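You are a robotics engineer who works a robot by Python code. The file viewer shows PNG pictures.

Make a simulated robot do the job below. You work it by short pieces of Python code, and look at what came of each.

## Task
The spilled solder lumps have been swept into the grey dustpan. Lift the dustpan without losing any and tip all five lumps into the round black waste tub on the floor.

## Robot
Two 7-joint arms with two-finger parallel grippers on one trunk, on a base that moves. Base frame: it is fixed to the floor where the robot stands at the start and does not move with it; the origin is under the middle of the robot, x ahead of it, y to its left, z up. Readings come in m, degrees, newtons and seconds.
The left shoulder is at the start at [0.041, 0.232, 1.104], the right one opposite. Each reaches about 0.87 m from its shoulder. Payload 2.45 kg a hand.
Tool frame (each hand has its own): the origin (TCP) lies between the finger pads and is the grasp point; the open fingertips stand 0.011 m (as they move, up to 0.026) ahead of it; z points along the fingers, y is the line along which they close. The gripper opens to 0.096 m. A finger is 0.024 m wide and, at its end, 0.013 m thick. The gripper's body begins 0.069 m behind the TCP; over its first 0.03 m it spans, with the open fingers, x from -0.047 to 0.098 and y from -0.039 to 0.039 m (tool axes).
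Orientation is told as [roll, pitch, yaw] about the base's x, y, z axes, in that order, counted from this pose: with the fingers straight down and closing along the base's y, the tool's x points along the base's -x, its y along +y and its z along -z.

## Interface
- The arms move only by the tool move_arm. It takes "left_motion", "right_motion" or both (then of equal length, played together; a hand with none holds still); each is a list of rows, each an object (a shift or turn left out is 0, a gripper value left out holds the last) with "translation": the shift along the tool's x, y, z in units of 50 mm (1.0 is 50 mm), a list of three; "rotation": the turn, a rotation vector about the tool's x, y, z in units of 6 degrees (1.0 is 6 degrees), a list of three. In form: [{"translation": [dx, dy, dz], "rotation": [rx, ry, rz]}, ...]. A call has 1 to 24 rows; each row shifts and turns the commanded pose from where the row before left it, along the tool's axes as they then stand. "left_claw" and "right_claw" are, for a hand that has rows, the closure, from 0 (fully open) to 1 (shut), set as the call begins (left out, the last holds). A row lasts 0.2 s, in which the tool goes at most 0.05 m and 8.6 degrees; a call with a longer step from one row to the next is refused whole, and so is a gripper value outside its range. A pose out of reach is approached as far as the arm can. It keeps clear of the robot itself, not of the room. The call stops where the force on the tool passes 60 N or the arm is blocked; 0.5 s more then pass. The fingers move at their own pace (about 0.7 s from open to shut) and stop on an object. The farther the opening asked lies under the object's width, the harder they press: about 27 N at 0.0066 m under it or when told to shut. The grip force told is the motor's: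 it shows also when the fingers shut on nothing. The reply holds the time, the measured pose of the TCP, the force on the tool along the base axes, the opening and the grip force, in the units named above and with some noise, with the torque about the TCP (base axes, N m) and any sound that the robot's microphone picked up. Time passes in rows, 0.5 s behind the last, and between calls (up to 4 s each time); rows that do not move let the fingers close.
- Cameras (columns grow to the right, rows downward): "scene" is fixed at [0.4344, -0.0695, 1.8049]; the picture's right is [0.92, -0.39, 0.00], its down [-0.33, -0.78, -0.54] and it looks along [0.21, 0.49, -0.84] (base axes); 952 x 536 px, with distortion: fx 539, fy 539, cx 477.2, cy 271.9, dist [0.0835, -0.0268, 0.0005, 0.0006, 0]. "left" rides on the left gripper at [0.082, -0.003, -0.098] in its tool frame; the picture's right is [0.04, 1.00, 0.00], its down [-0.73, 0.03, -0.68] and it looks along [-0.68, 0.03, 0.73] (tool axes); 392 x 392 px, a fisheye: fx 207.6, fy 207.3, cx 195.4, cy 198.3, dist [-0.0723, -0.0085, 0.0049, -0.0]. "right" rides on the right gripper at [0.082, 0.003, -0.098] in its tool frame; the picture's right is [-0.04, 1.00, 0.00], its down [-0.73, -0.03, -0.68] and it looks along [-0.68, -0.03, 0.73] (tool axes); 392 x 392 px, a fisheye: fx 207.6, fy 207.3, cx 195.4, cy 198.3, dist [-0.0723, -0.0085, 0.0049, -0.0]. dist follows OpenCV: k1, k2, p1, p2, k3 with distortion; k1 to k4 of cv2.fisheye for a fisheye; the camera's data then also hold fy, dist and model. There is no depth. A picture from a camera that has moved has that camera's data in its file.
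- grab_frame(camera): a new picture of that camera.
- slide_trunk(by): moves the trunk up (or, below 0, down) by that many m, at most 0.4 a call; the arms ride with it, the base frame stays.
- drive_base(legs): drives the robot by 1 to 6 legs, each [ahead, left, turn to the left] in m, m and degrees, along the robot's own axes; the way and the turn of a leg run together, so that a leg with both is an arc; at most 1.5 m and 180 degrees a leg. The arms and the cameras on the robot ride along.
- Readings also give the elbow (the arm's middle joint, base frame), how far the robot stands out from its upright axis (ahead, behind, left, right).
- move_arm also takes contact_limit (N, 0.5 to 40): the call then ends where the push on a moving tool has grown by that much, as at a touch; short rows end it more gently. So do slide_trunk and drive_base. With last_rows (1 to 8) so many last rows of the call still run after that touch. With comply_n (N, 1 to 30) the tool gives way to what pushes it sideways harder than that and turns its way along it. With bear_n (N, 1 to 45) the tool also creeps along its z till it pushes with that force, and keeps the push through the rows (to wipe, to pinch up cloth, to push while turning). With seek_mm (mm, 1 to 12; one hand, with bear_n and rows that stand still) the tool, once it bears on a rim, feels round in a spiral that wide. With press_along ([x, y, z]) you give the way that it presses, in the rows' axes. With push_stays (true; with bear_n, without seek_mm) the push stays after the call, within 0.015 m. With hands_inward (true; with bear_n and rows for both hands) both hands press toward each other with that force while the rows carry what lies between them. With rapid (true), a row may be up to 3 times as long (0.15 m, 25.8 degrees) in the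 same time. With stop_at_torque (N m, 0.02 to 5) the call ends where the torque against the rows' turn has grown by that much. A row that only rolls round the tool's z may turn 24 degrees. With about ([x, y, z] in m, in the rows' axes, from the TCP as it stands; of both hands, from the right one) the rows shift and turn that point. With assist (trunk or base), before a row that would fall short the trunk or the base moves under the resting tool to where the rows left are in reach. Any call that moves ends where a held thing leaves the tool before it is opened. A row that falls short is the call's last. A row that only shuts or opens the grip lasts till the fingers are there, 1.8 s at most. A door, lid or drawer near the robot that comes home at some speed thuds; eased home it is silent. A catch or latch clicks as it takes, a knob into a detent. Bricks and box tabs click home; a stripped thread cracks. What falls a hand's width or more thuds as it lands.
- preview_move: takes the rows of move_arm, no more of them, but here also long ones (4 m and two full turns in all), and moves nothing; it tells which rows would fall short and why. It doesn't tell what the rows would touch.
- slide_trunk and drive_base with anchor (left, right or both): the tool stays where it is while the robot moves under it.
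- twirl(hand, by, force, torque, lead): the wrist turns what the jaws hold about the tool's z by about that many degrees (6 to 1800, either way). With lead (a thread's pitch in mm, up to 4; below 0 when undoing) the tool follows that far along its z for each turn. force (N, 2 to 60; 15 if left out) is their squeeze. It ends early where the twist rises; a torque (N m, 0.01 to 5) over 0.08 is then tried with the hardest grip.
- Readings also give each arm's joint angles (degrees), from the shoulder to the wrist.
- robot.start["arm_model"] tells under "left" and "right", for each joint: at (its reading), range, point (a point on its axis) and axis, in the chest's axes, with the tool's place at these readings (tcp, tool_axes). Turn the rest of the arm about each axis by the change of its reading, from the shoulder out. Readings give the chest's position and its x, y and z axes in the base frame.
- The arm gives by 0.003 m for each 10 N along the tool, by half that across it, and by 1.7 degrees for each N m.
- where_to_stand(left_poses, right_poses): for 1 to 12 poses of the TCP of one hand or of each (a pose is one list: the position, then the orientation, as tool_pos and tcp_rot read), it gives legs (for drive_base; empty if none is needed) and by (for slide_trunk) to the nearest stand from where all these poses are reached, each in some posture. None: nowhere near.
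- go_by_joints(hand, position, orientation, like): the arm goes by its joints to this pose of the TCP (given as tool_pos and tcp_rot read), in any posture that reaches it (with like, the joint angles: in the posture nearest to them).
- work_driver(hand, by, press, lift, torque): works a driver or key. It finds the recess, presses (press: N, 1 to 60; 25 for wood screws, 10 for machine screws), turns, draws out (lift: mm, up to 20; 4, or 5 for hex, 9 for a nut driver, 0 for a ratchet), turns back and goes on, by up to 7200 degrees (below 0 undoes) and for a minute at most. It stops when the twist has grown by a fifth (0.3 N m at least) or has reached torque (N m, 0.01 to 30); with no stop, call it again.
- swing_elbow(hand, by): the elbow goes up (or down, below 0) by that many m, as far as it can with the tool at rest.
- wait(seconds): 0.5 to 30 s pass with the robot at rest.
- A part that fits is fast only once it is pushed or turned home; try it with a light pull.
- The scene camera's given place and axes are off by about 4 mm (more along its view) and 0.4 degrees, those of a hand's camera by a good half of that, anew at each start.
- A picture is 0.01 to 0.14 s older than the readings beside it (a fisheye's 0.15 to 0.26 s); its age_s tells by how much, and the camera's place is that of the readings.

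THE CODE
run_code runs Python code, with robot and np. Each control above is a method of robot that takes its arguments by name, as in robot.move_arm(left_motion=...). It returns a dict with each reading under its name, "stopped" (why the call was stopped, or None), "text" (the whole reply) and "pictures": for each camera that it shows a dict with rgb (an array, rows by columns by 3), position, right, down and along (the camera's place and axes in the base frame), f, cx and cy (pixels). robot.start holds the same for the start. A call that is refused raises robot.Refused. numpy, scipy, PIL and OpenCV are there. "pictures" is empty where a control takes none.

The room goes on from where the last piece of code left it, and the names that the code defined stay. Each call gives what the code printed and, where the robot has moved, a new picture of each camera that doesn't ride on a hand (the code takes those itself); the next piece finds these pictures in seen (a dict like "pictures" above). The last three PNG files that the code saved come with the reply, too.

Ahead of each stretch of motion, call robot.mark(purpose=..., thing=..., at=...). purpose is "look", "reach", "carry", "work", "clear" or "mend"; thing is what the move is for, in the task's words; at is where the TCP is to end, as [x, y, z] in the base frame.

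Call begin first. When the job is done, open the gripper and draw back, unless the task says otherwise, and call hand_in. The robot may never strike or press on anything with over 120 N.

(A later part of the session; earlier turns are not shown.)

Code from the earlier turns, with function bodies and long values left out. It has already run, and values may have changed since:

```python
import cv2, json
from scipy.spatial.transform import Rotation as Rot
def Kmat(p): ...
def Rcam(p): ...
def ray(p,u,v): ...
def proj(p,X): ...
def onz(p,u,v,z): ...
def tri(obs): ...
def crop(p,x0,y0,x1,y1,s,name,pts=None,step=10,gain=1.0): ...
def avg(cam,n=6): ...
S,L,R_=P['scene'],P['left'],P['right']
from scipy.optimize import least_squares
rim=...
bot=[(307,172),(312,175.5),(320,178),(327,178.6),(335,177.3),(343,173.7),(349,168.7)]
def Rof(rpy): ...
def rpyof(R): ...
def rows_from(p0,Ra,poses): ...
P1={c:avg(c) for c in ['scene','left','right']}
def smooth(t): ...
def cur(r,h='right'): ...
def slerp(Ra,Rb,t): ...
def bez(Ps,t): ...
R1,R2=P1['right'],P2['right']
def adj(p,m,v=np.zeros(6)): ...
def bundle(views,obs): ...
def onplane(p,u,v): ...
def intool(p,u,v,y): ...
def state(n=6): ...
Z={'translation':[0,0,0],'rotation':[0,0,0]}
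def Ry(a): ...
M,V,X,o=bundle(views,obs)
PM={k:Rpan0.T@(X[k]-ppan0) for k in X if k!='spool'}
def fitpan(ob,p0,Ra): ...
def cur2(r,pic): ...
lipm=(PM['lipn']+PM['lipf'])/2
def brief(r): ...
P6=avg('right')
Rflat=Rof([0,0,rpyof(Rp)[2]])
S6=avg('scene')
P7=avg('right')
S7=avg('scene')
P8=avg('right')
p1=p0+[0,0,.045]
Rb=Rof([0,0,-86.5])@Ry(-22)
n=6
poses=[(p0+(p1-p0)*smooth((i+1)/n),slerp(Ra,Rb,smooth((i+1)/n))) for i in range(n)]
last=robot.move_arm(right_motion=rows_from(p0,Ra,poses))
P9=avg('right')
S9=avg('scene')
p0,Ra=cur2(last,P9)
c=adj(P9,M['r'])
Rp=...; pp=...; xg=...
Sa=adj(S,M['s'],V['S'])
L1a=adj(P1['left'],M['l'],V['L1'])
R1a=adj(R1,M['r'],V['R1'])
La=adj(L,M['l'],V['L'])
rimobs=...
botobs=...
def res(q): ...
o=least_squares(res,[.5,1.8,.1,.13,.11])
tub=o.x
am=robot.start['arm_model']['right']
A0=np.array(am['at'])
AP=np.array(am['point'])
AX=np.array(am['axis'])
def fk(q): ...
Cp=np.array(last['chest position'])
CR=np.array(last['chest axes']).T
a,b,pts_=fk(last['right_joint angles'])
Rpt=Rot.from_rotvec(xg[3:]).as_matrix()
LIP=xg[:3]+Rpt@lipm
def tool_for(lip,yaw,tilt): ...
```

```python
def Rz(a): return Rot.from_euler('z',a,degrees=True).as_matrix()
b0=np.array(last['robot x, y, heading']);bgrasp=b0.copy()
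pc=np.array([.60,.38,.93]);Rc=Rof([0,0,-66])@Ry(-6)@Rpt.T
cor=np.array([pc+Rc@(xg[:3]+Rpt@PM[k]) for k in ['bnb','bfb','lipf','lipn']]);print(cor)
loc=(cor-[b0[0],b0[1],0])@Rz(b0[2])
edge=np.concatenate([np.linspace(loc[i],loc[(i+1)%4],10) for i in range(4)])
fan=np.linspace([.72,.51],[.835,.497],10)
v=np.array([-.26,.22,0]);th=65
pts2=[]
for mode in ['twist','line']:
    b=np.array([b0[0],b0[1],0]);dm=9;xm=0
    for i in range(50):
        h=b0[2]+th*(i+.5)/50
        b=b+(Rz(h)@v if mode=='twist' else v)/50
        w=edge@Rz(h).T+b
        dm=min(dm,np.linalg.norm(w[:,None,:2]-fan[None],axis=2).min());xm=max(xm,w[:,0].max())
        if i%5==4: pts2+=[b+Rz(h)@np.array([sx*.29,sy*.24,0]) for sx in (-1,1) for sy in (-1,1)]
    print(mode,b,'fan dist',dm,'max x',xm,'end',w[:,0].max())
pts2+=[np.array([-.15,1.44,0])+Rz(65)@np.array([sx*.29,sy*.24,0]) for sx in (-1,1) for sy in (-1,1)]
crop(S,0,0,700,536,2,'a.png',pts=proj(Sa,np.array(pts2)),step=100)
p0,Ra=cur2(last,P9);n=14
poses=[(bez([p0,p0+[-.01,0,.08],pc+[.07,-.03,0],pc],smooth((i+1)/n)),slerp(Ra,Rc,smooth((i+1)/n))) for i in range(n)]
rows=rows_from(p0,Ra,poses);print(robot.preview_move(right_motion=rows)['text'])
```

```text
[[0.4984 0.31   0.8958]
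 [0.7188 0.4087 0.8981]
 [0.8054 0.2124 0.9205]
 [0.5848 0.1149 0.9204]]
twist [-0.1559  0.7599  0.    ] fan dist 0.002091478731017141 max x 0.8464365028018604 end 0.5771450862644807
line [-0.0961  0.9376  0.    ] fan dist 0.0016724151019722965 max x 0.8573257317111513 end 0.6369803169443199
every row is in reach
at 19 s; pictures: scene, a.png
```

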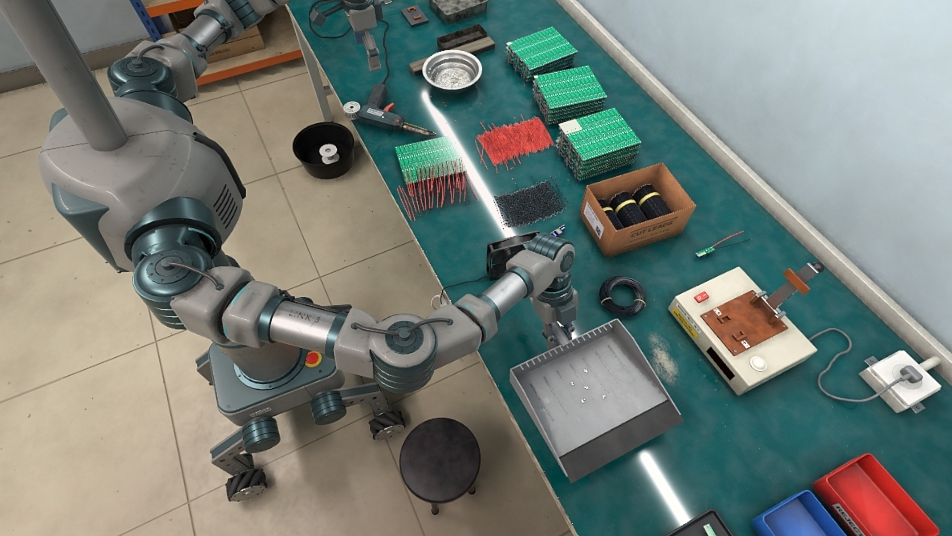

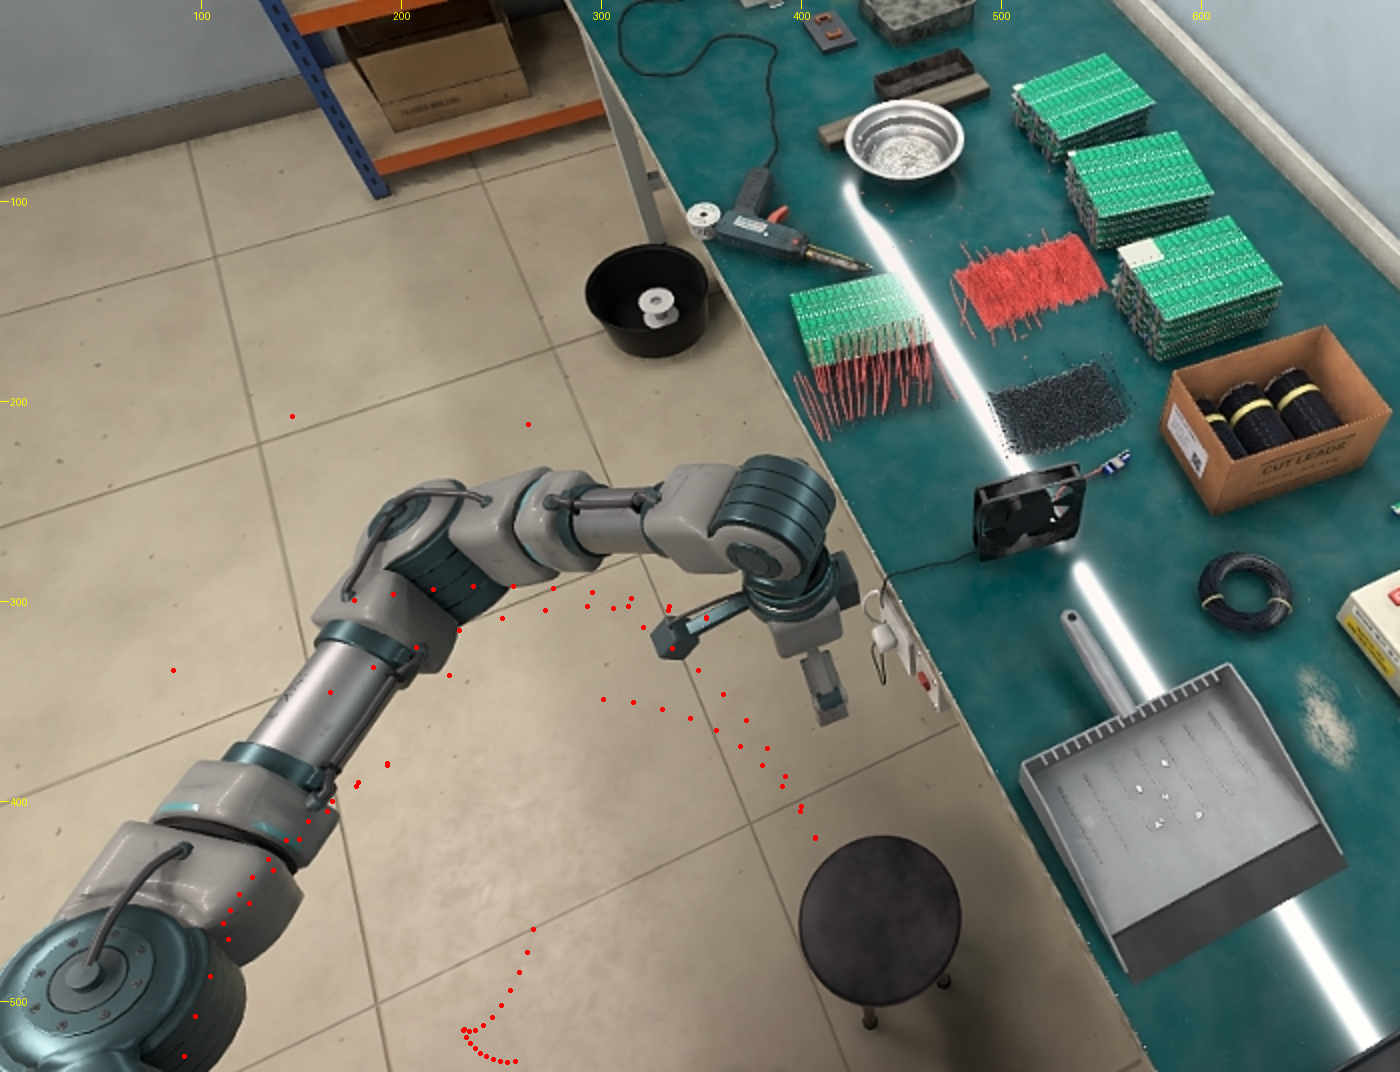

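```python
pc=np.array([.59,.39,.92]);Rc=Rof([0,0,-70])@Ry(-6)@Rpt.T
cor=np.array([pc+Rc@(xg[:3]+Rpt@PM[k]) for k in ['bnb','bfb','lipf','lipn']])
loc=(cor-[b0[0],b0[1],0])@Rz(b0[2])
edge=np.concatenate([np.linspace(loc[i],loc[(i+1)%4],10) for i in range(4)])
def sweep(b0,v,th,mode):
    b=np.array([b0[0],b0[1],0]);dm=9;xm=0;v=np.r_[v,0]
    for i in range(50):
        h=b0[2]+th*(i+.5)/50
        b=b+(Rz(h)@v if mode=='twist' else Rz(b0[2])@v)/50
        w=edge@Rz(h).T+b
        dm=min(dm,np.linalg.norm(w[:,None,:2]-fan[None],axis=2).min());xm=max(xm,w[:,0].max())
    return b,dm,xm
sw=[sweep(b0,[-.34,.16],25,m) for m in ['twist','line']];print(sw)
assert min(s[1] for s in sw)>.05
p0,Ra=cur2(last,P9);n=13
poses=[(bez([p0,p0+[-.01,0,.07],pc+[.07,-.04,0],pc],smooth((i+1)/n)),slerp(Ra,Rc,smooth((i+1)/n))) for i in range(n)]
rows=rows_from(p0,Ra,poses);t=robot.preview_move(right_motion=rows)['text'];print(t);assert 'every row' in t
robot.mark(purpose='carry',thing='grey dustpan',at=pc.tolist())
last=robot.move_arm(right_motion=rows);brief(last)
P10=avg('right');crop(P10,0,0,392,392,2,'a.png',step=20)
S10=avg('scene');crop(S10,400,230,640,460,4,'b.png')
```

```text
[(array([-0.2001,  0.7983,  0.    ]), np.float64(0.05986877070401067), np.float64(0.7786292461419814)), (array([-0.1767,  0.8764,  0.    ]), np.float64(0.04173703191414039), np.float64(0.7786430402402081))]
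Traceback (most recent call last):
  File "code21", line 15, in <module>
    assert min(s[1] for s in sw)>.05
           ^^^^^^^^^^^^^^^^^^^^^^^^^
AssertionError
at 19 s; pictures: none, as the robot has not moved
```

```python
sw=[sweep(b0,[-.36,.11],20,m) for m in ['twist','line']];print(sw)
p0,Ra=cur2(last,P9);n=13
poses=[(bez([p0,p0+[-.01,0,.07],pc+[.07,-.04,0],pc],smooth((i+1)/n)),slerp(Ra,Rc,smooth((i+1)/n))) for i in range(n)]
rows=rows_from(p0,Ra,poses);t=robot.preview_move(right_motion=rows)['text'];print(t);assert 'every row' in t
robot.mark(purpose='carry',thing='grey dustpan',at=pc.tolist())
last=robot.move_arm(right_motion=rows);brief(last)
P10=avg('right');crop(P10,0,0,392,392,2,'a.png',step=20)
S10=avg('scene');crop(S10,400,230,640,460,4,'b.png')
```

```text
[(array([-0.208 ,  0.7619,  0.    ]), np.float64(0.07570100527318363), np.float64(0.7777968523802479)), (array([-0.1965,  0.8263,  0.    ]), np.float64(0.07396503530755195), np.float64(0.7778044001257326))]
every row is in reach
clock: 22.5
right_tool_pos: [0.5915, 0.3924, 0.9214]
right_tcp_rot: [0.3, -22.7, -70.3]
right_force: [-0.4, 0.2, -2.7]
right_ft_torque: [0.25, 0.07, -0.04]
right_finger_gap: 0.0212
right_gripper_force: 27.0
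right_joint angles: [98.3, 62.0, -90.9, 125.6, -105.6, 105.6, -48.5]
right_elbow: [0.3899, 0.1985, 1.1102]
right joints allow a turn about the tool's z of: [220.0, -120.0]
trunk travel left (down, up): [-0.273, 0.294]
robot x, y, heading: [0.1639, 0.7176, 0.2]
stands out: [0.546, 0.311, 0.585, 0.587]
chest position: [0.1866, 0.7159, 1.1037]
at 22 s; pictures: scene, a.png, b.png
```

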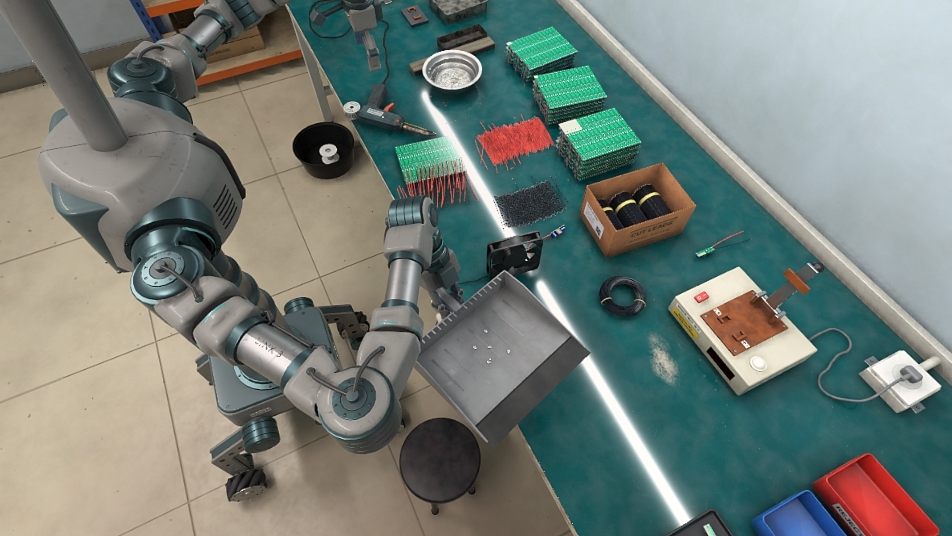

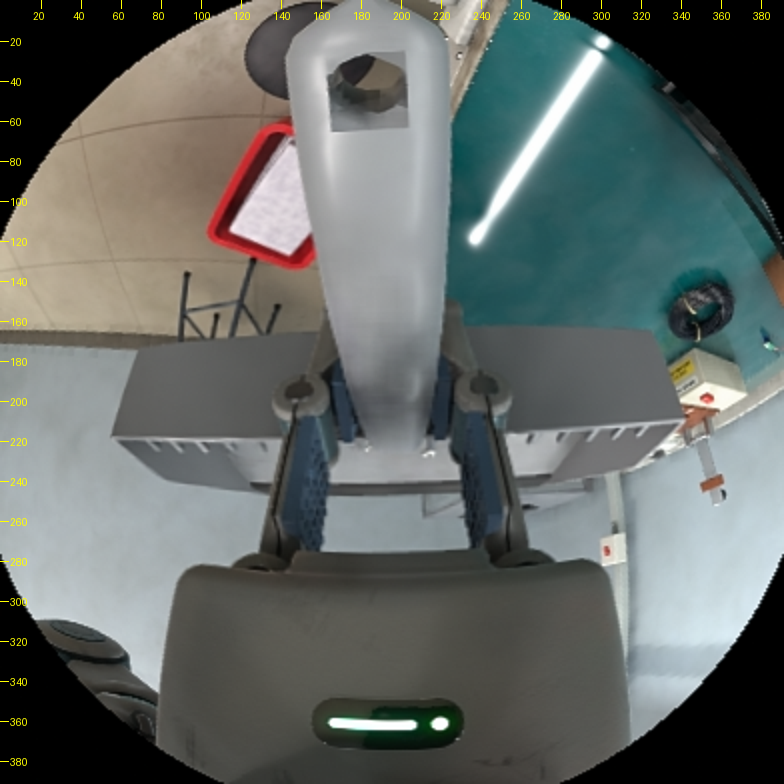

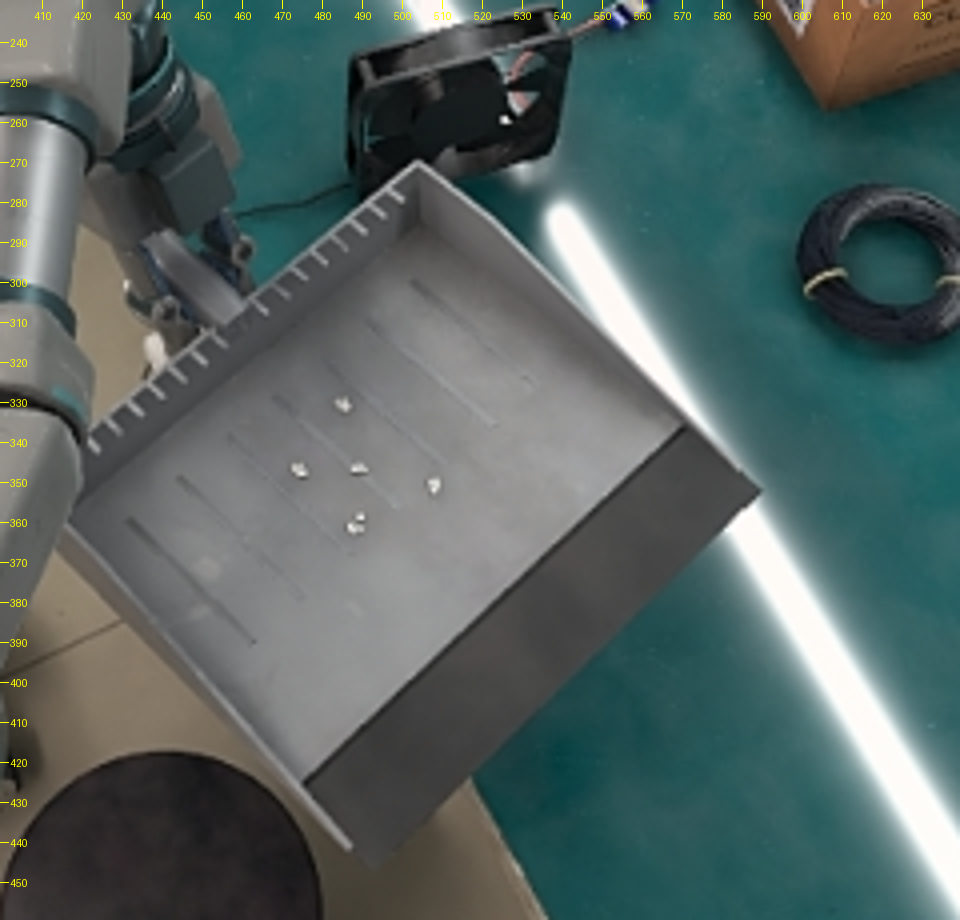

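```python
robot.mark(purpose='carry',thing='grey dustpan',at=[0.32,1.69,0.92])
last=robot.drive_base(legs=[[-.36,.11,20]]);brief(last)
P11=avg('right');crop(P11,0,0,392,392,2,'a.png',step=20)
S11=avg('scene');crop(S11,230,170,470,400,4,'b.png')
```

```text
clock: 25.4
right_tool_pos: [0.3058, 0.6041, 0.9207]
right_tcp_rot: [0.5, -22.7, -50.3]
right_force: [0.0, 0.4, -2.9]
right_ft_torque: [0.19, 0.2, -0.01]
right_finger_gap: 0.0212
right_gripper_force: 26.9
right_joint angles: [98.3, 62.1, -90.8, 125.8, -105.6, 105.5, -48.4]
right_elbow: [0.1857, 0.351, 1.1102]
trunk travel left (down, up): [-0.272, 0.294]
robot x, y, heading: [-0.2117, 0.765, 19.9]
stands out: [0.546, 0.308, 0.585, 0.587]
chest position: [-0.1846, 0.7716, 1.1039]
at 25 s; pictures: scene, a.png, b.png
```

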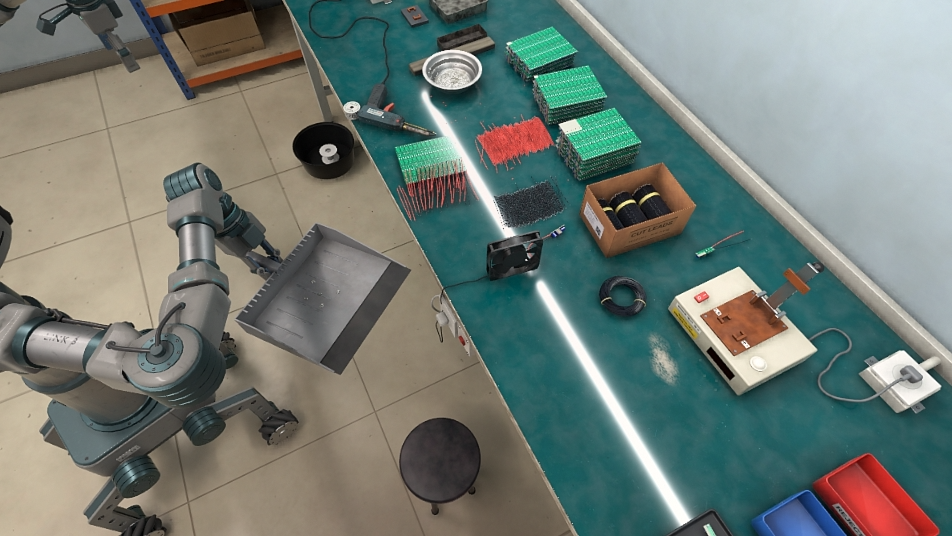

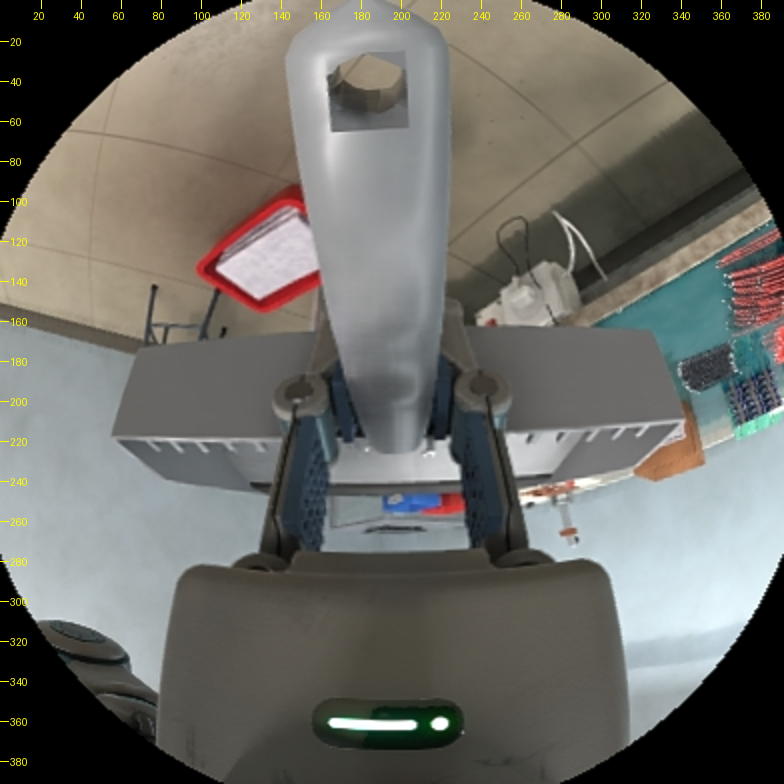

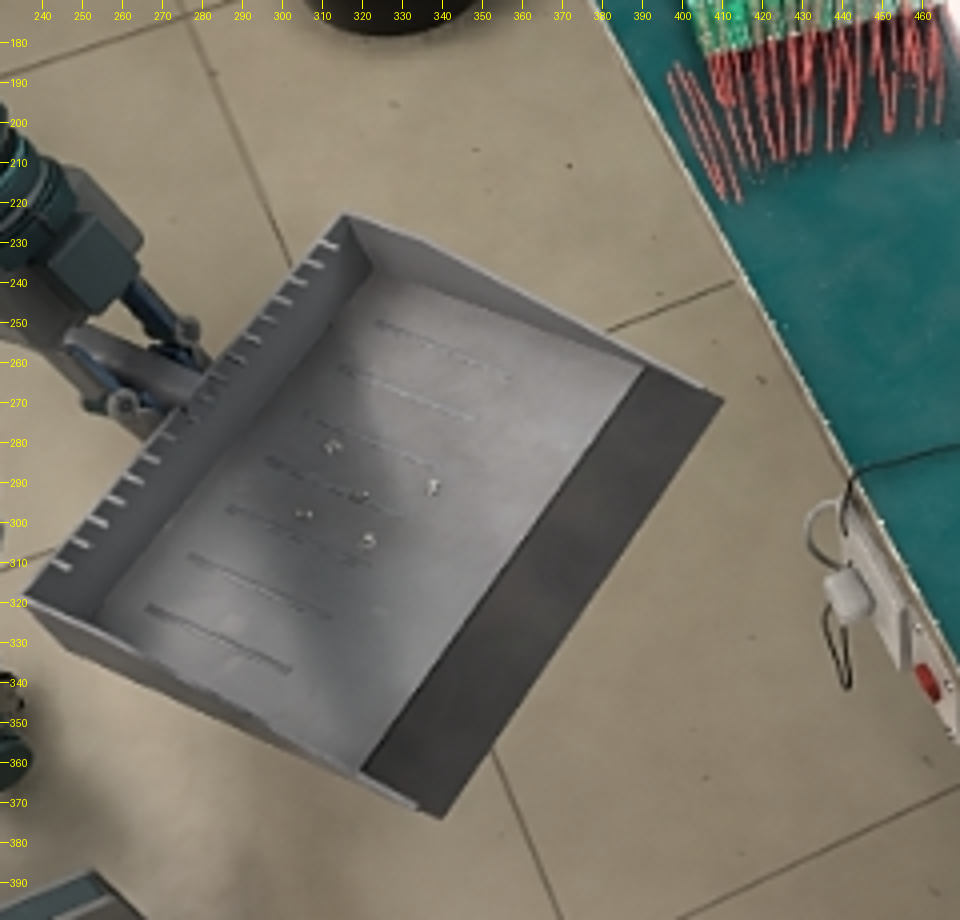

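```python
def leg_to(b,t):
    th=t[2]-b[2];d=np.array([t[0]-b[0],t[1]-b[1],0]);a=np.radians(th/2)
    v=Rz(-(b[2]+th/2))@d/(np.sinc(a/np.pi));return [float(v[0]),float(v[1]),float(th)]
b=last['robot x, y, heading'];bmid=np.array(b);lg=leg_to(b,[-.15,1.44,65]);print(lg,sweep(b,lg[:2],lg[2],'twist'))
robot.mark(purpose='carry',thing='grey dustpan',at=[0.33,1.69,0.92])
last=robot.drive_base(legs=[lg]);print(last['text'])
P12=avg('right');crop(P12,0,0,392,392,3,'a.png',step=20)
L12=avg('left');crop(L12,0,0,392,392,3,'b.png',step=20)
S12=avg('scene')
```

```text
[0.514289985975393, 0.4684152734219457, 45.1] (array([-0.15,  1.44,  0.  ]), np.float64(0.1571445679071393), np.float64(0.6881118489156572))
clock: 29.7
left_tool_pos: [-0.2687, 2.0287, 0.9967]
left_tcp_rot: [0.0, 0.1, 66.2]
left_force: [-0.7, -0.2, 0.1]
left_ft_torque: [-0.01, -0.02, 0.0]
left_finger_gap: 0.0959
left_gripper_force: 0.1
left_joint angles: [82.4, 56.6, -54.1, 100.1, 86.5, -115.3, 40.4]
left_elbow: [-0.5156, 1.8703, 1.0703]
right_tool_pos: [0.3179, 1.7018, 0.921]
right_tcp_rot: [0.6, -22.7, -4.3]
right_force: [-0.6, -0.4, -3.0]
right_ft_torque: [0.05, 0.27, 0.01]
right_finger_gap: 0.0212
right_gripper_force: 27.0
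right_joint angles: [98.3, 62.1, -90.8, 125.8, -105.6, 105.5, -48.4]
right_elbow: [0.4145, 1.4394, 1.1111]
trunk travel left (down, up): [-0.272, 0.294]
robot x, y, heading: [-0.1524, 1.442, 66.0]
stands out: [0.546, 0.309, 0.585, 0.587]
chest position: [-0.1423, 1.464, 1.1051]
chest axes: [[0.4021, 0.9095, -0.1055], [-0.9146, 0.4044, 0.0], [0.0426, 0.0965, 0.9944]]
at 30 s; pictures: scene, a.png, b.png
```

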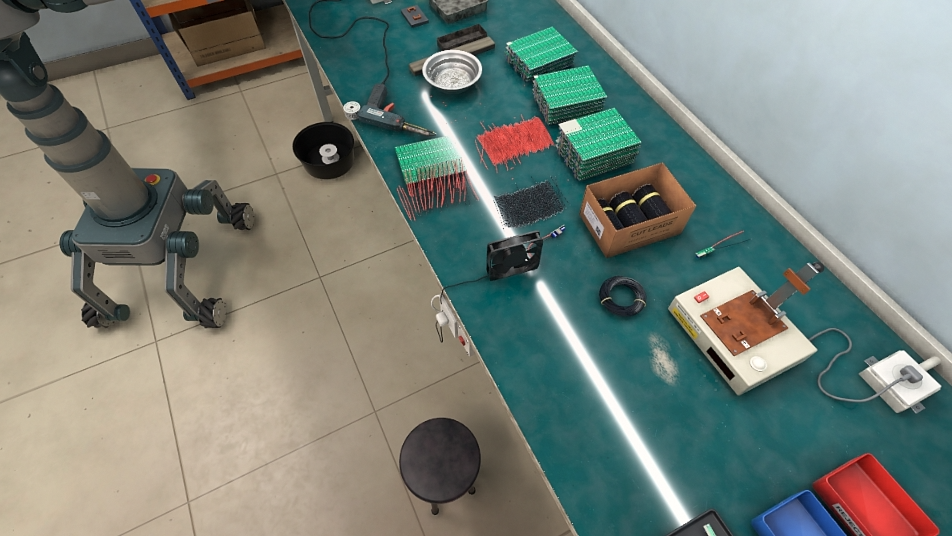

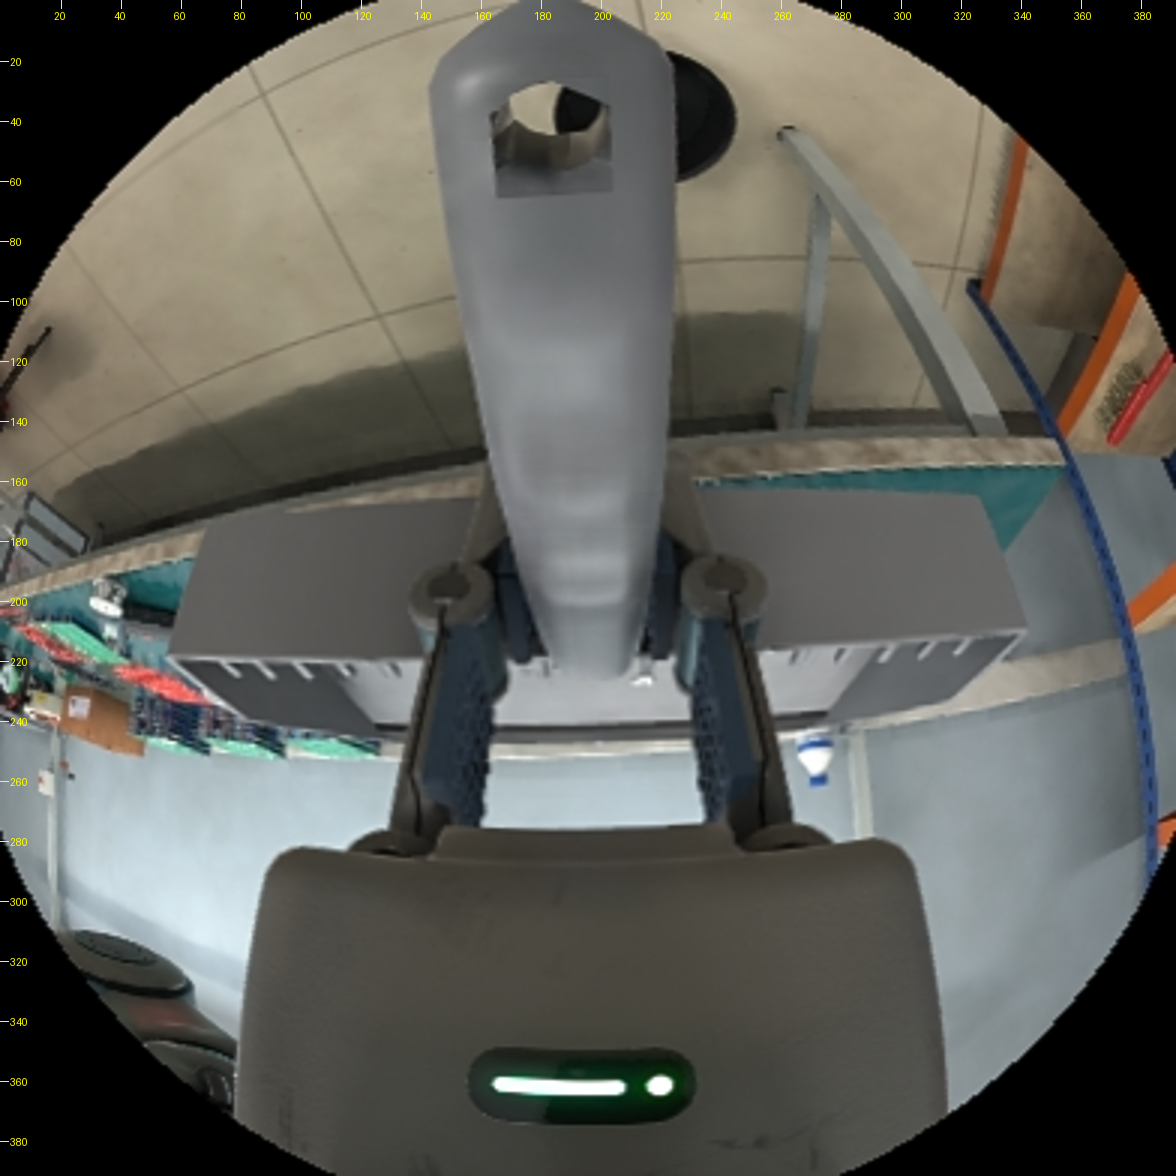

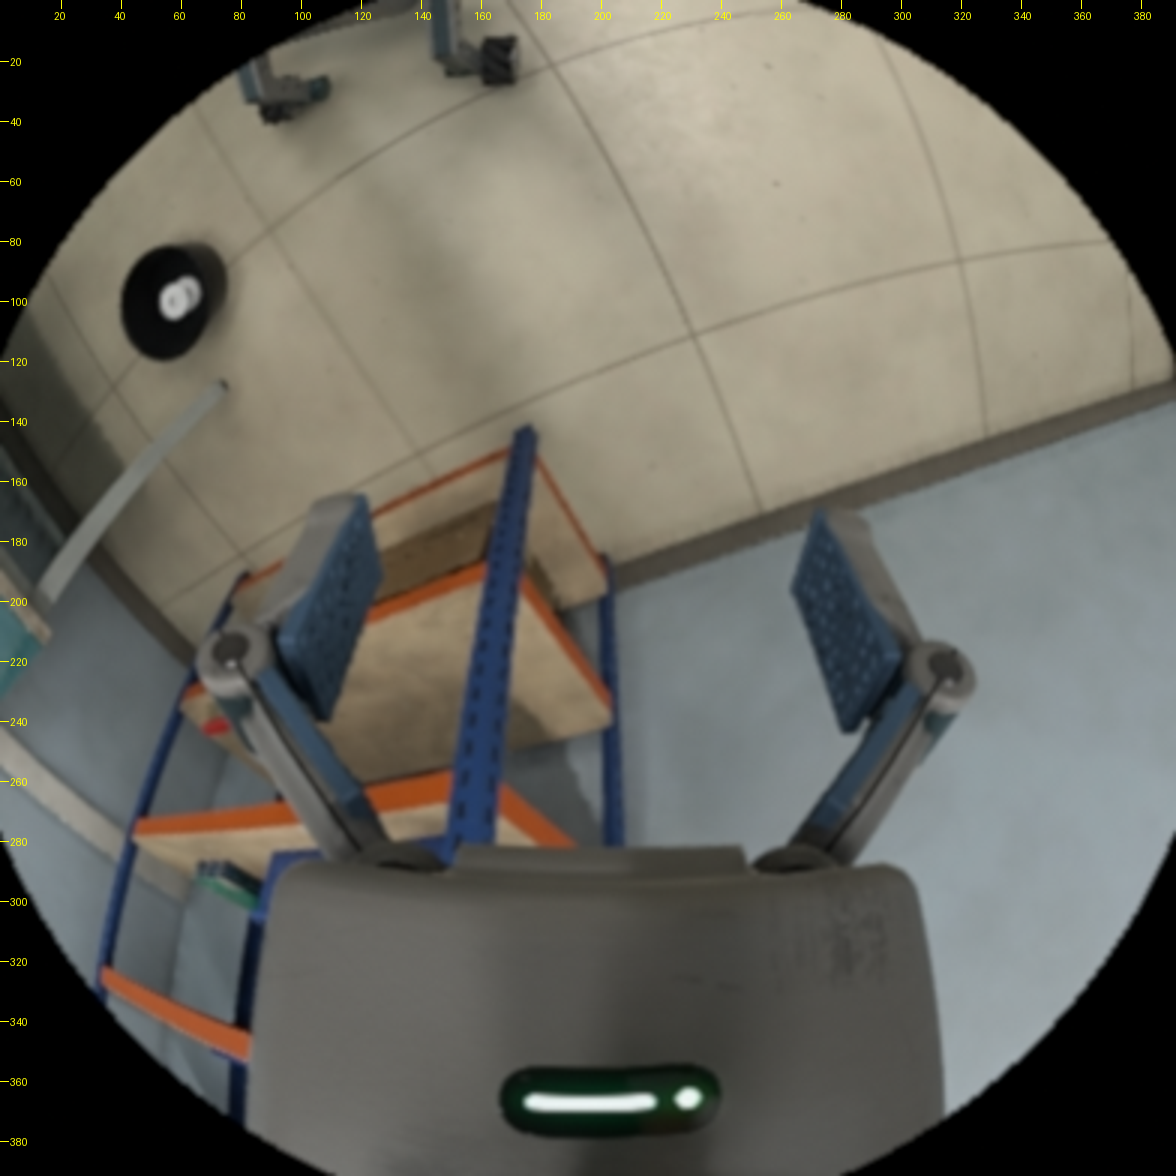

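```python
p0,Ra=cur2(last,P12)
p1,Rb=tool_for([tub[0]-.085,tub[1],.53],0,-6);print(p1,rpyof(Rb))
n=17
poses=[(bez([p0,[p1[0],p1[1],p0[2]-.03],p1+[0,0,.15],p1],smooth((i+1)/n)),slerp(Ra,Rb,smooth((i+1)/n))) for i in range(n)]
print(np.array([p+R@LIP for p,R in poses])[:,[0,2]].T)
rows=rows_from(p0,Ra,poses);print(max(np.linalg.norm(x['translation']) for x in rows));t=robot.preview_move(right_motion=rows)['text'];print(t);assert 'every row' in t
robot.mark(purpose='carry',thing='grey dustpan',at=(p1-[0,0,.26]).tolist())
last=robot.move_arm(right_motion=rows);brief(last)
assert last['stopped'] is None and last['right_elbow'][0]<.44
P13=avg('right');S13=avg('scene');L13=avg('left')
last=robot.slide_trunk(by=-0.26);print(last['text'])
P14=avg('right');crop(P14,0,0,392,392,3,'a.png',step=20)
L14=avg('left');crop(L14,0,30,160,190,6,'b.png',step=20)
S14=avg('scene');crop(S14,200,70,380,210,6,'c.png')
```

```text
[0.1956 1.7859 0.5396] [  0.5237 -22.5706  -0.5075]
[[0.55   0.5401 0.5259 0.5092 0.4921 0.4762 0.4624 0.4514 0.4434 0.438
  0.4347 0.433  0.4322 0.432  0.4319 0.4319 0.4319]
 [0.9111 0.9078 0.9012 0.8899 0.8728 0.8493 0.8198 0.7849 0.7464 0.7061
  0.6662 0.6287 0.5955 0.5681 0.5475 0.5345 0.53  ]]
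0.8160051045610428
every row is in reach
clock: 34.0
right_tool_pos: [0.1972, 1.7868, 0.5384]
right_tcp_rot: [0.6, -22.7, -0.9]
right_force: [-0.4, 0.0, -1.9]
right_ft_torque: [-0.01, 0.28, 0.02]
right_finger_gap: 0.0212
right_gripper_force: 26.8
right_joint angles: [63.1, 23.2, -108.5, 79.7, -135.5, 73.8, -35.7]
right_elbow: [0.2841, 1.5873, 0.9181]
right joints allow a turn about the tool's z of: [230.0, -150.0]
trunk travel left (down, up): [-0.272, 0.294]
robot x, y, heading: [-0.1523, 1.442, 66.0]
stands out: [0.546, 0.309, 0.586, 0.418]
chest position: [-0.1426, 1.4657, 1.1041]
clock: 37.7
left_tool_pos: [-0.2687, 2.0294, 0.7379]
left_tcp_rot: [-0.1, 0.0, 66.2]
left_force: [-0.4, -0.4, 0.2]
left_ft_torque: [-0.03, 0.02, 0.0]
left_finger_gap: 0.0959
left_gripper_force: 0.1
left_joint angles: [105.1, 67.8, -48.8, 118.5, 96.5, -115.1, 49.9]
left_elbow: [-0.5344, 1.9147, 0.8101]
right_tool_pos: [0.1979, 1.7865, 0.2814]
right_tcp_rot: [0.6, -23.0, -0.5]
right_force: [0.4, -0.4, -3.1]
right_ft_torque: [-0.01, 0.27, 0.03]
right_finger_gap: 0.0212
right_gripper_force: 26.9
right_joint angles: [78.7, 31.0, -100.0, 97.8, -148.0, 86.1, -30.4]
right_elbow: [0.3392, 1.6057, 0.617]
trunk travel left (down, up): [-0.012, 0.554]
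robot x, y, heading: [-0.1523, 1.4421, 66.0]
stands out: [0.545, 0.308, 0.621, 0.453]
chest position: [-0.1067, 1.5485, 0.8437]
chest axes: [[0.3419, 0.7715, -0.5366], [-0.9146, 0.4044, -0.0012], [0.2161, 0.4911, 0.8438]]
at 38 s; pictures: scene, a.png, b.png, c.png
```

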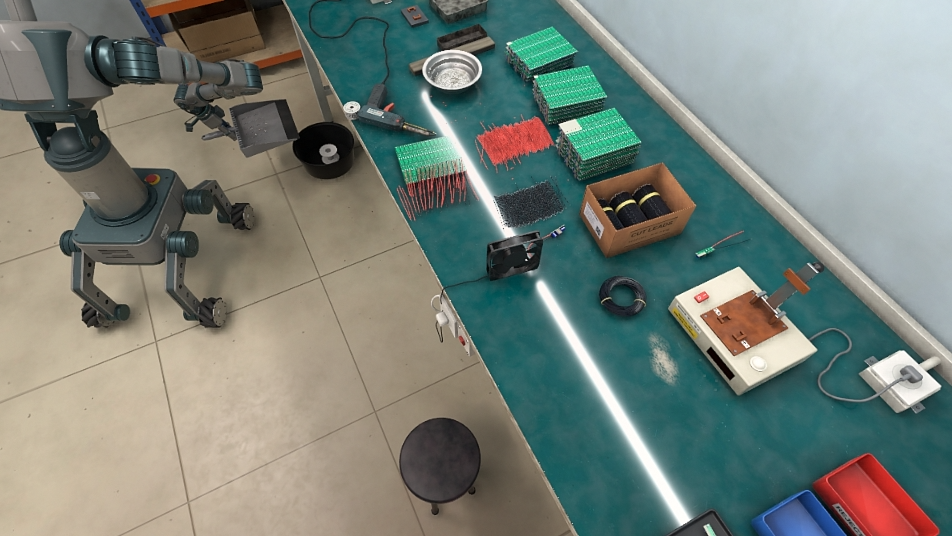

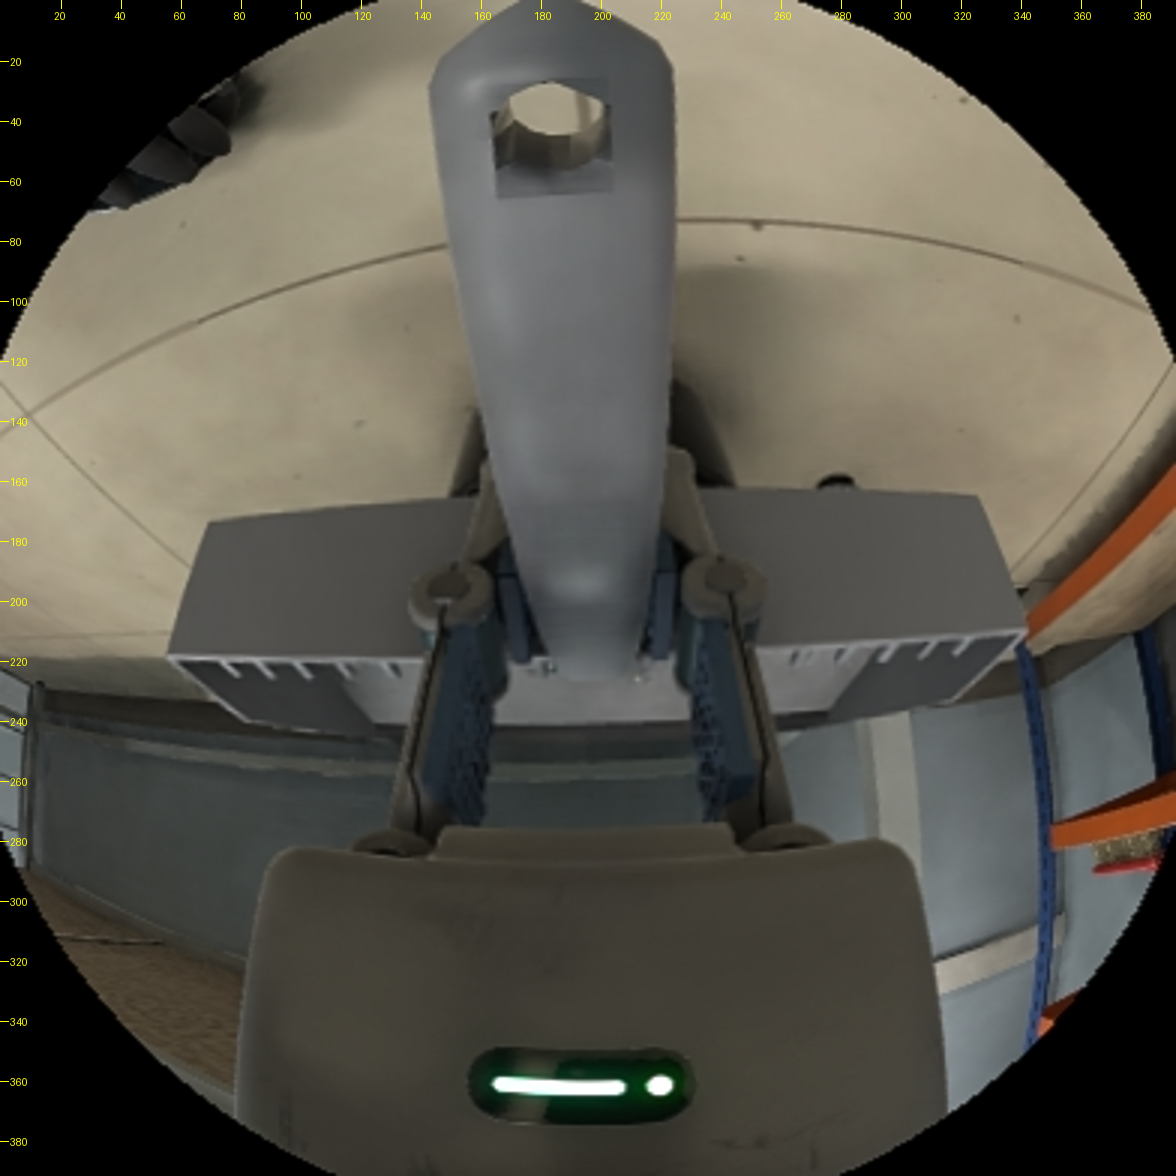

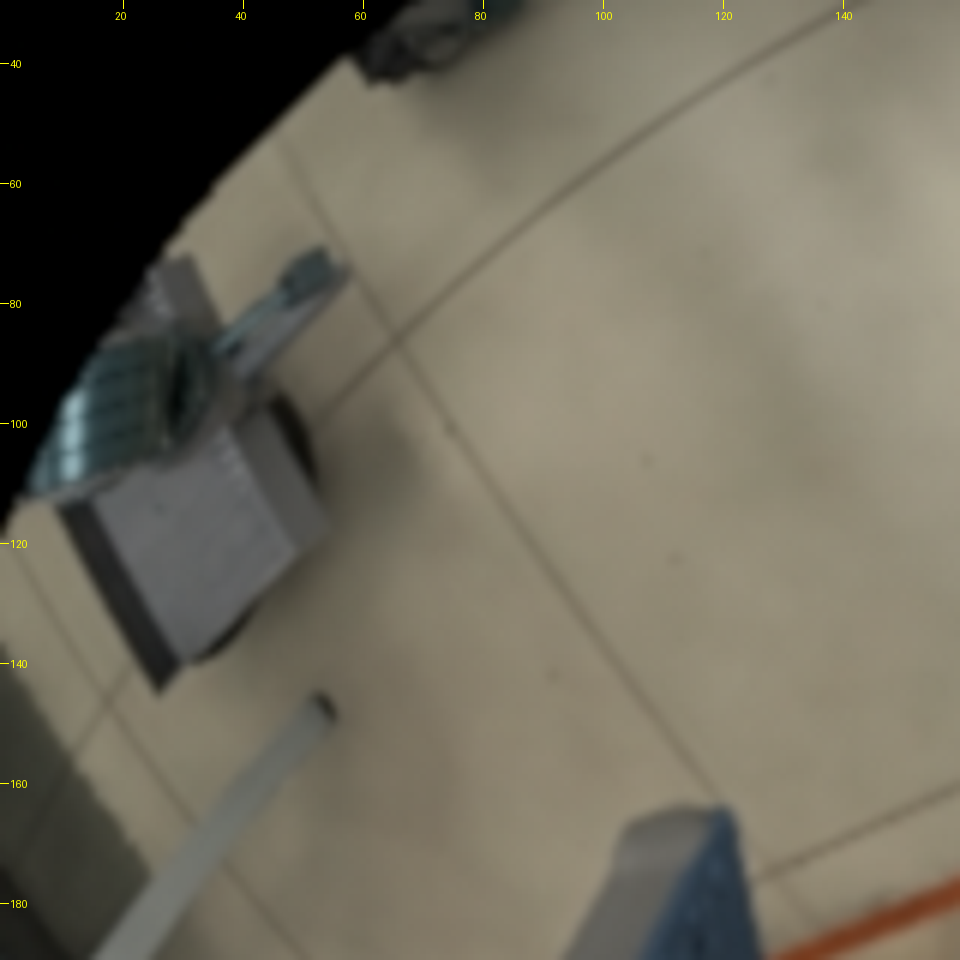

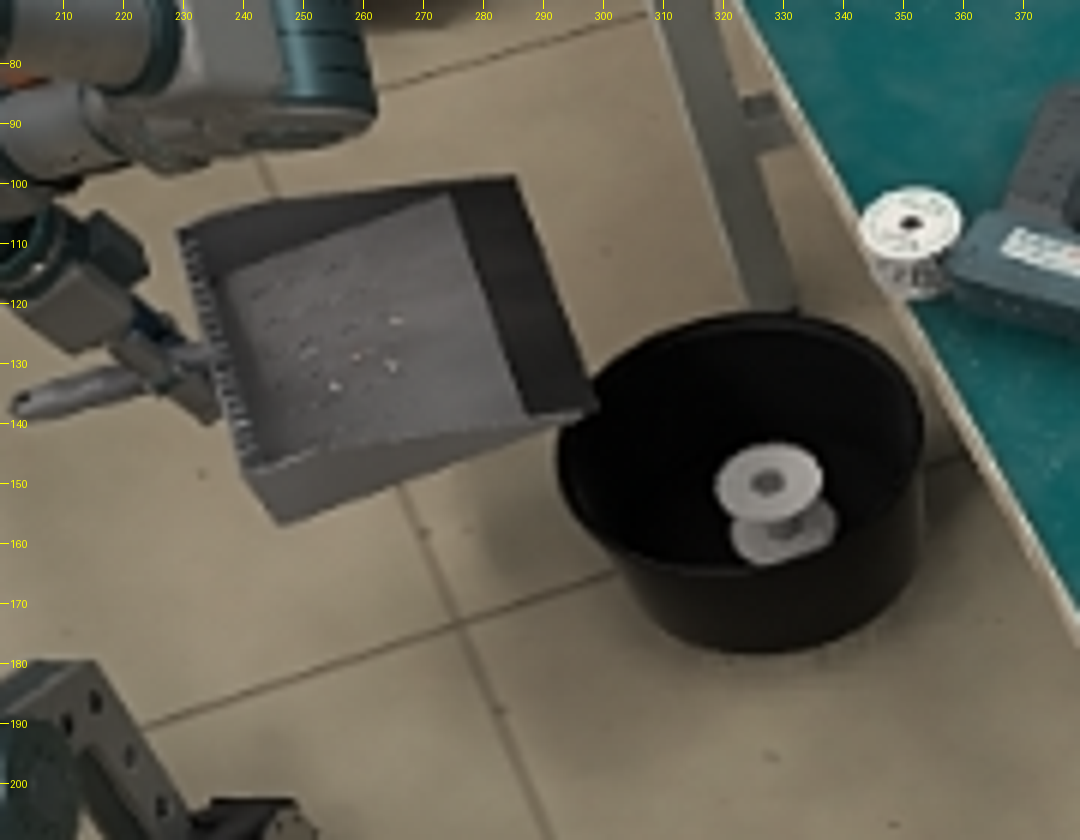

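```python
def circ(c,r,z,n=36): a=np.linspace(0,2*np.pi,n,endpoint=False);return np.c_[c[0]+r*np.cos(a),c[1]+r*np.sin(a),np.full(n,z)]
def tubpts(t): return np.r_[circ(t,t[3],t[2]),circ(t,t[4],0),[X['spool']]]
crop(L12,30,70,90,130,15,'a.png',pts=proj(adj(L12,M['l']),tubpts(tub)),gain=1.7)
crop(P13,130,50,270,160,7,'b.png',pts=proj(adj(P13,M['r']),tubpts(tub)),gain=1.7)
p0,Ra=cur2(last,P14)
pw=np.array([p0+Ra@(xg[:3]+Rpt@PM[k]) for k in ['bnt','bft','bnb','lipn','lipf']])
lw=np.array([p0+Ra@(xg[:3]+Rpt@PM[k]) for k in ['l1','l2','l3','l4','l5']]);print(proj(Sa,lw))
S14=avg('scene',16)
crop(S14,220,90,360,185,8,'c.png',pts=proj(Sa,np.r_[tubpts(tub),pw]),gain=1.5)
```

```text
[[251.576  127.4231]
 [256.1696 132.7727]
 [259.5664 127.8932]
 [265.836  129.6078]
 [266.0169 122.2038]]
at 38 s; pictures: a.png, b.png, c.png
```

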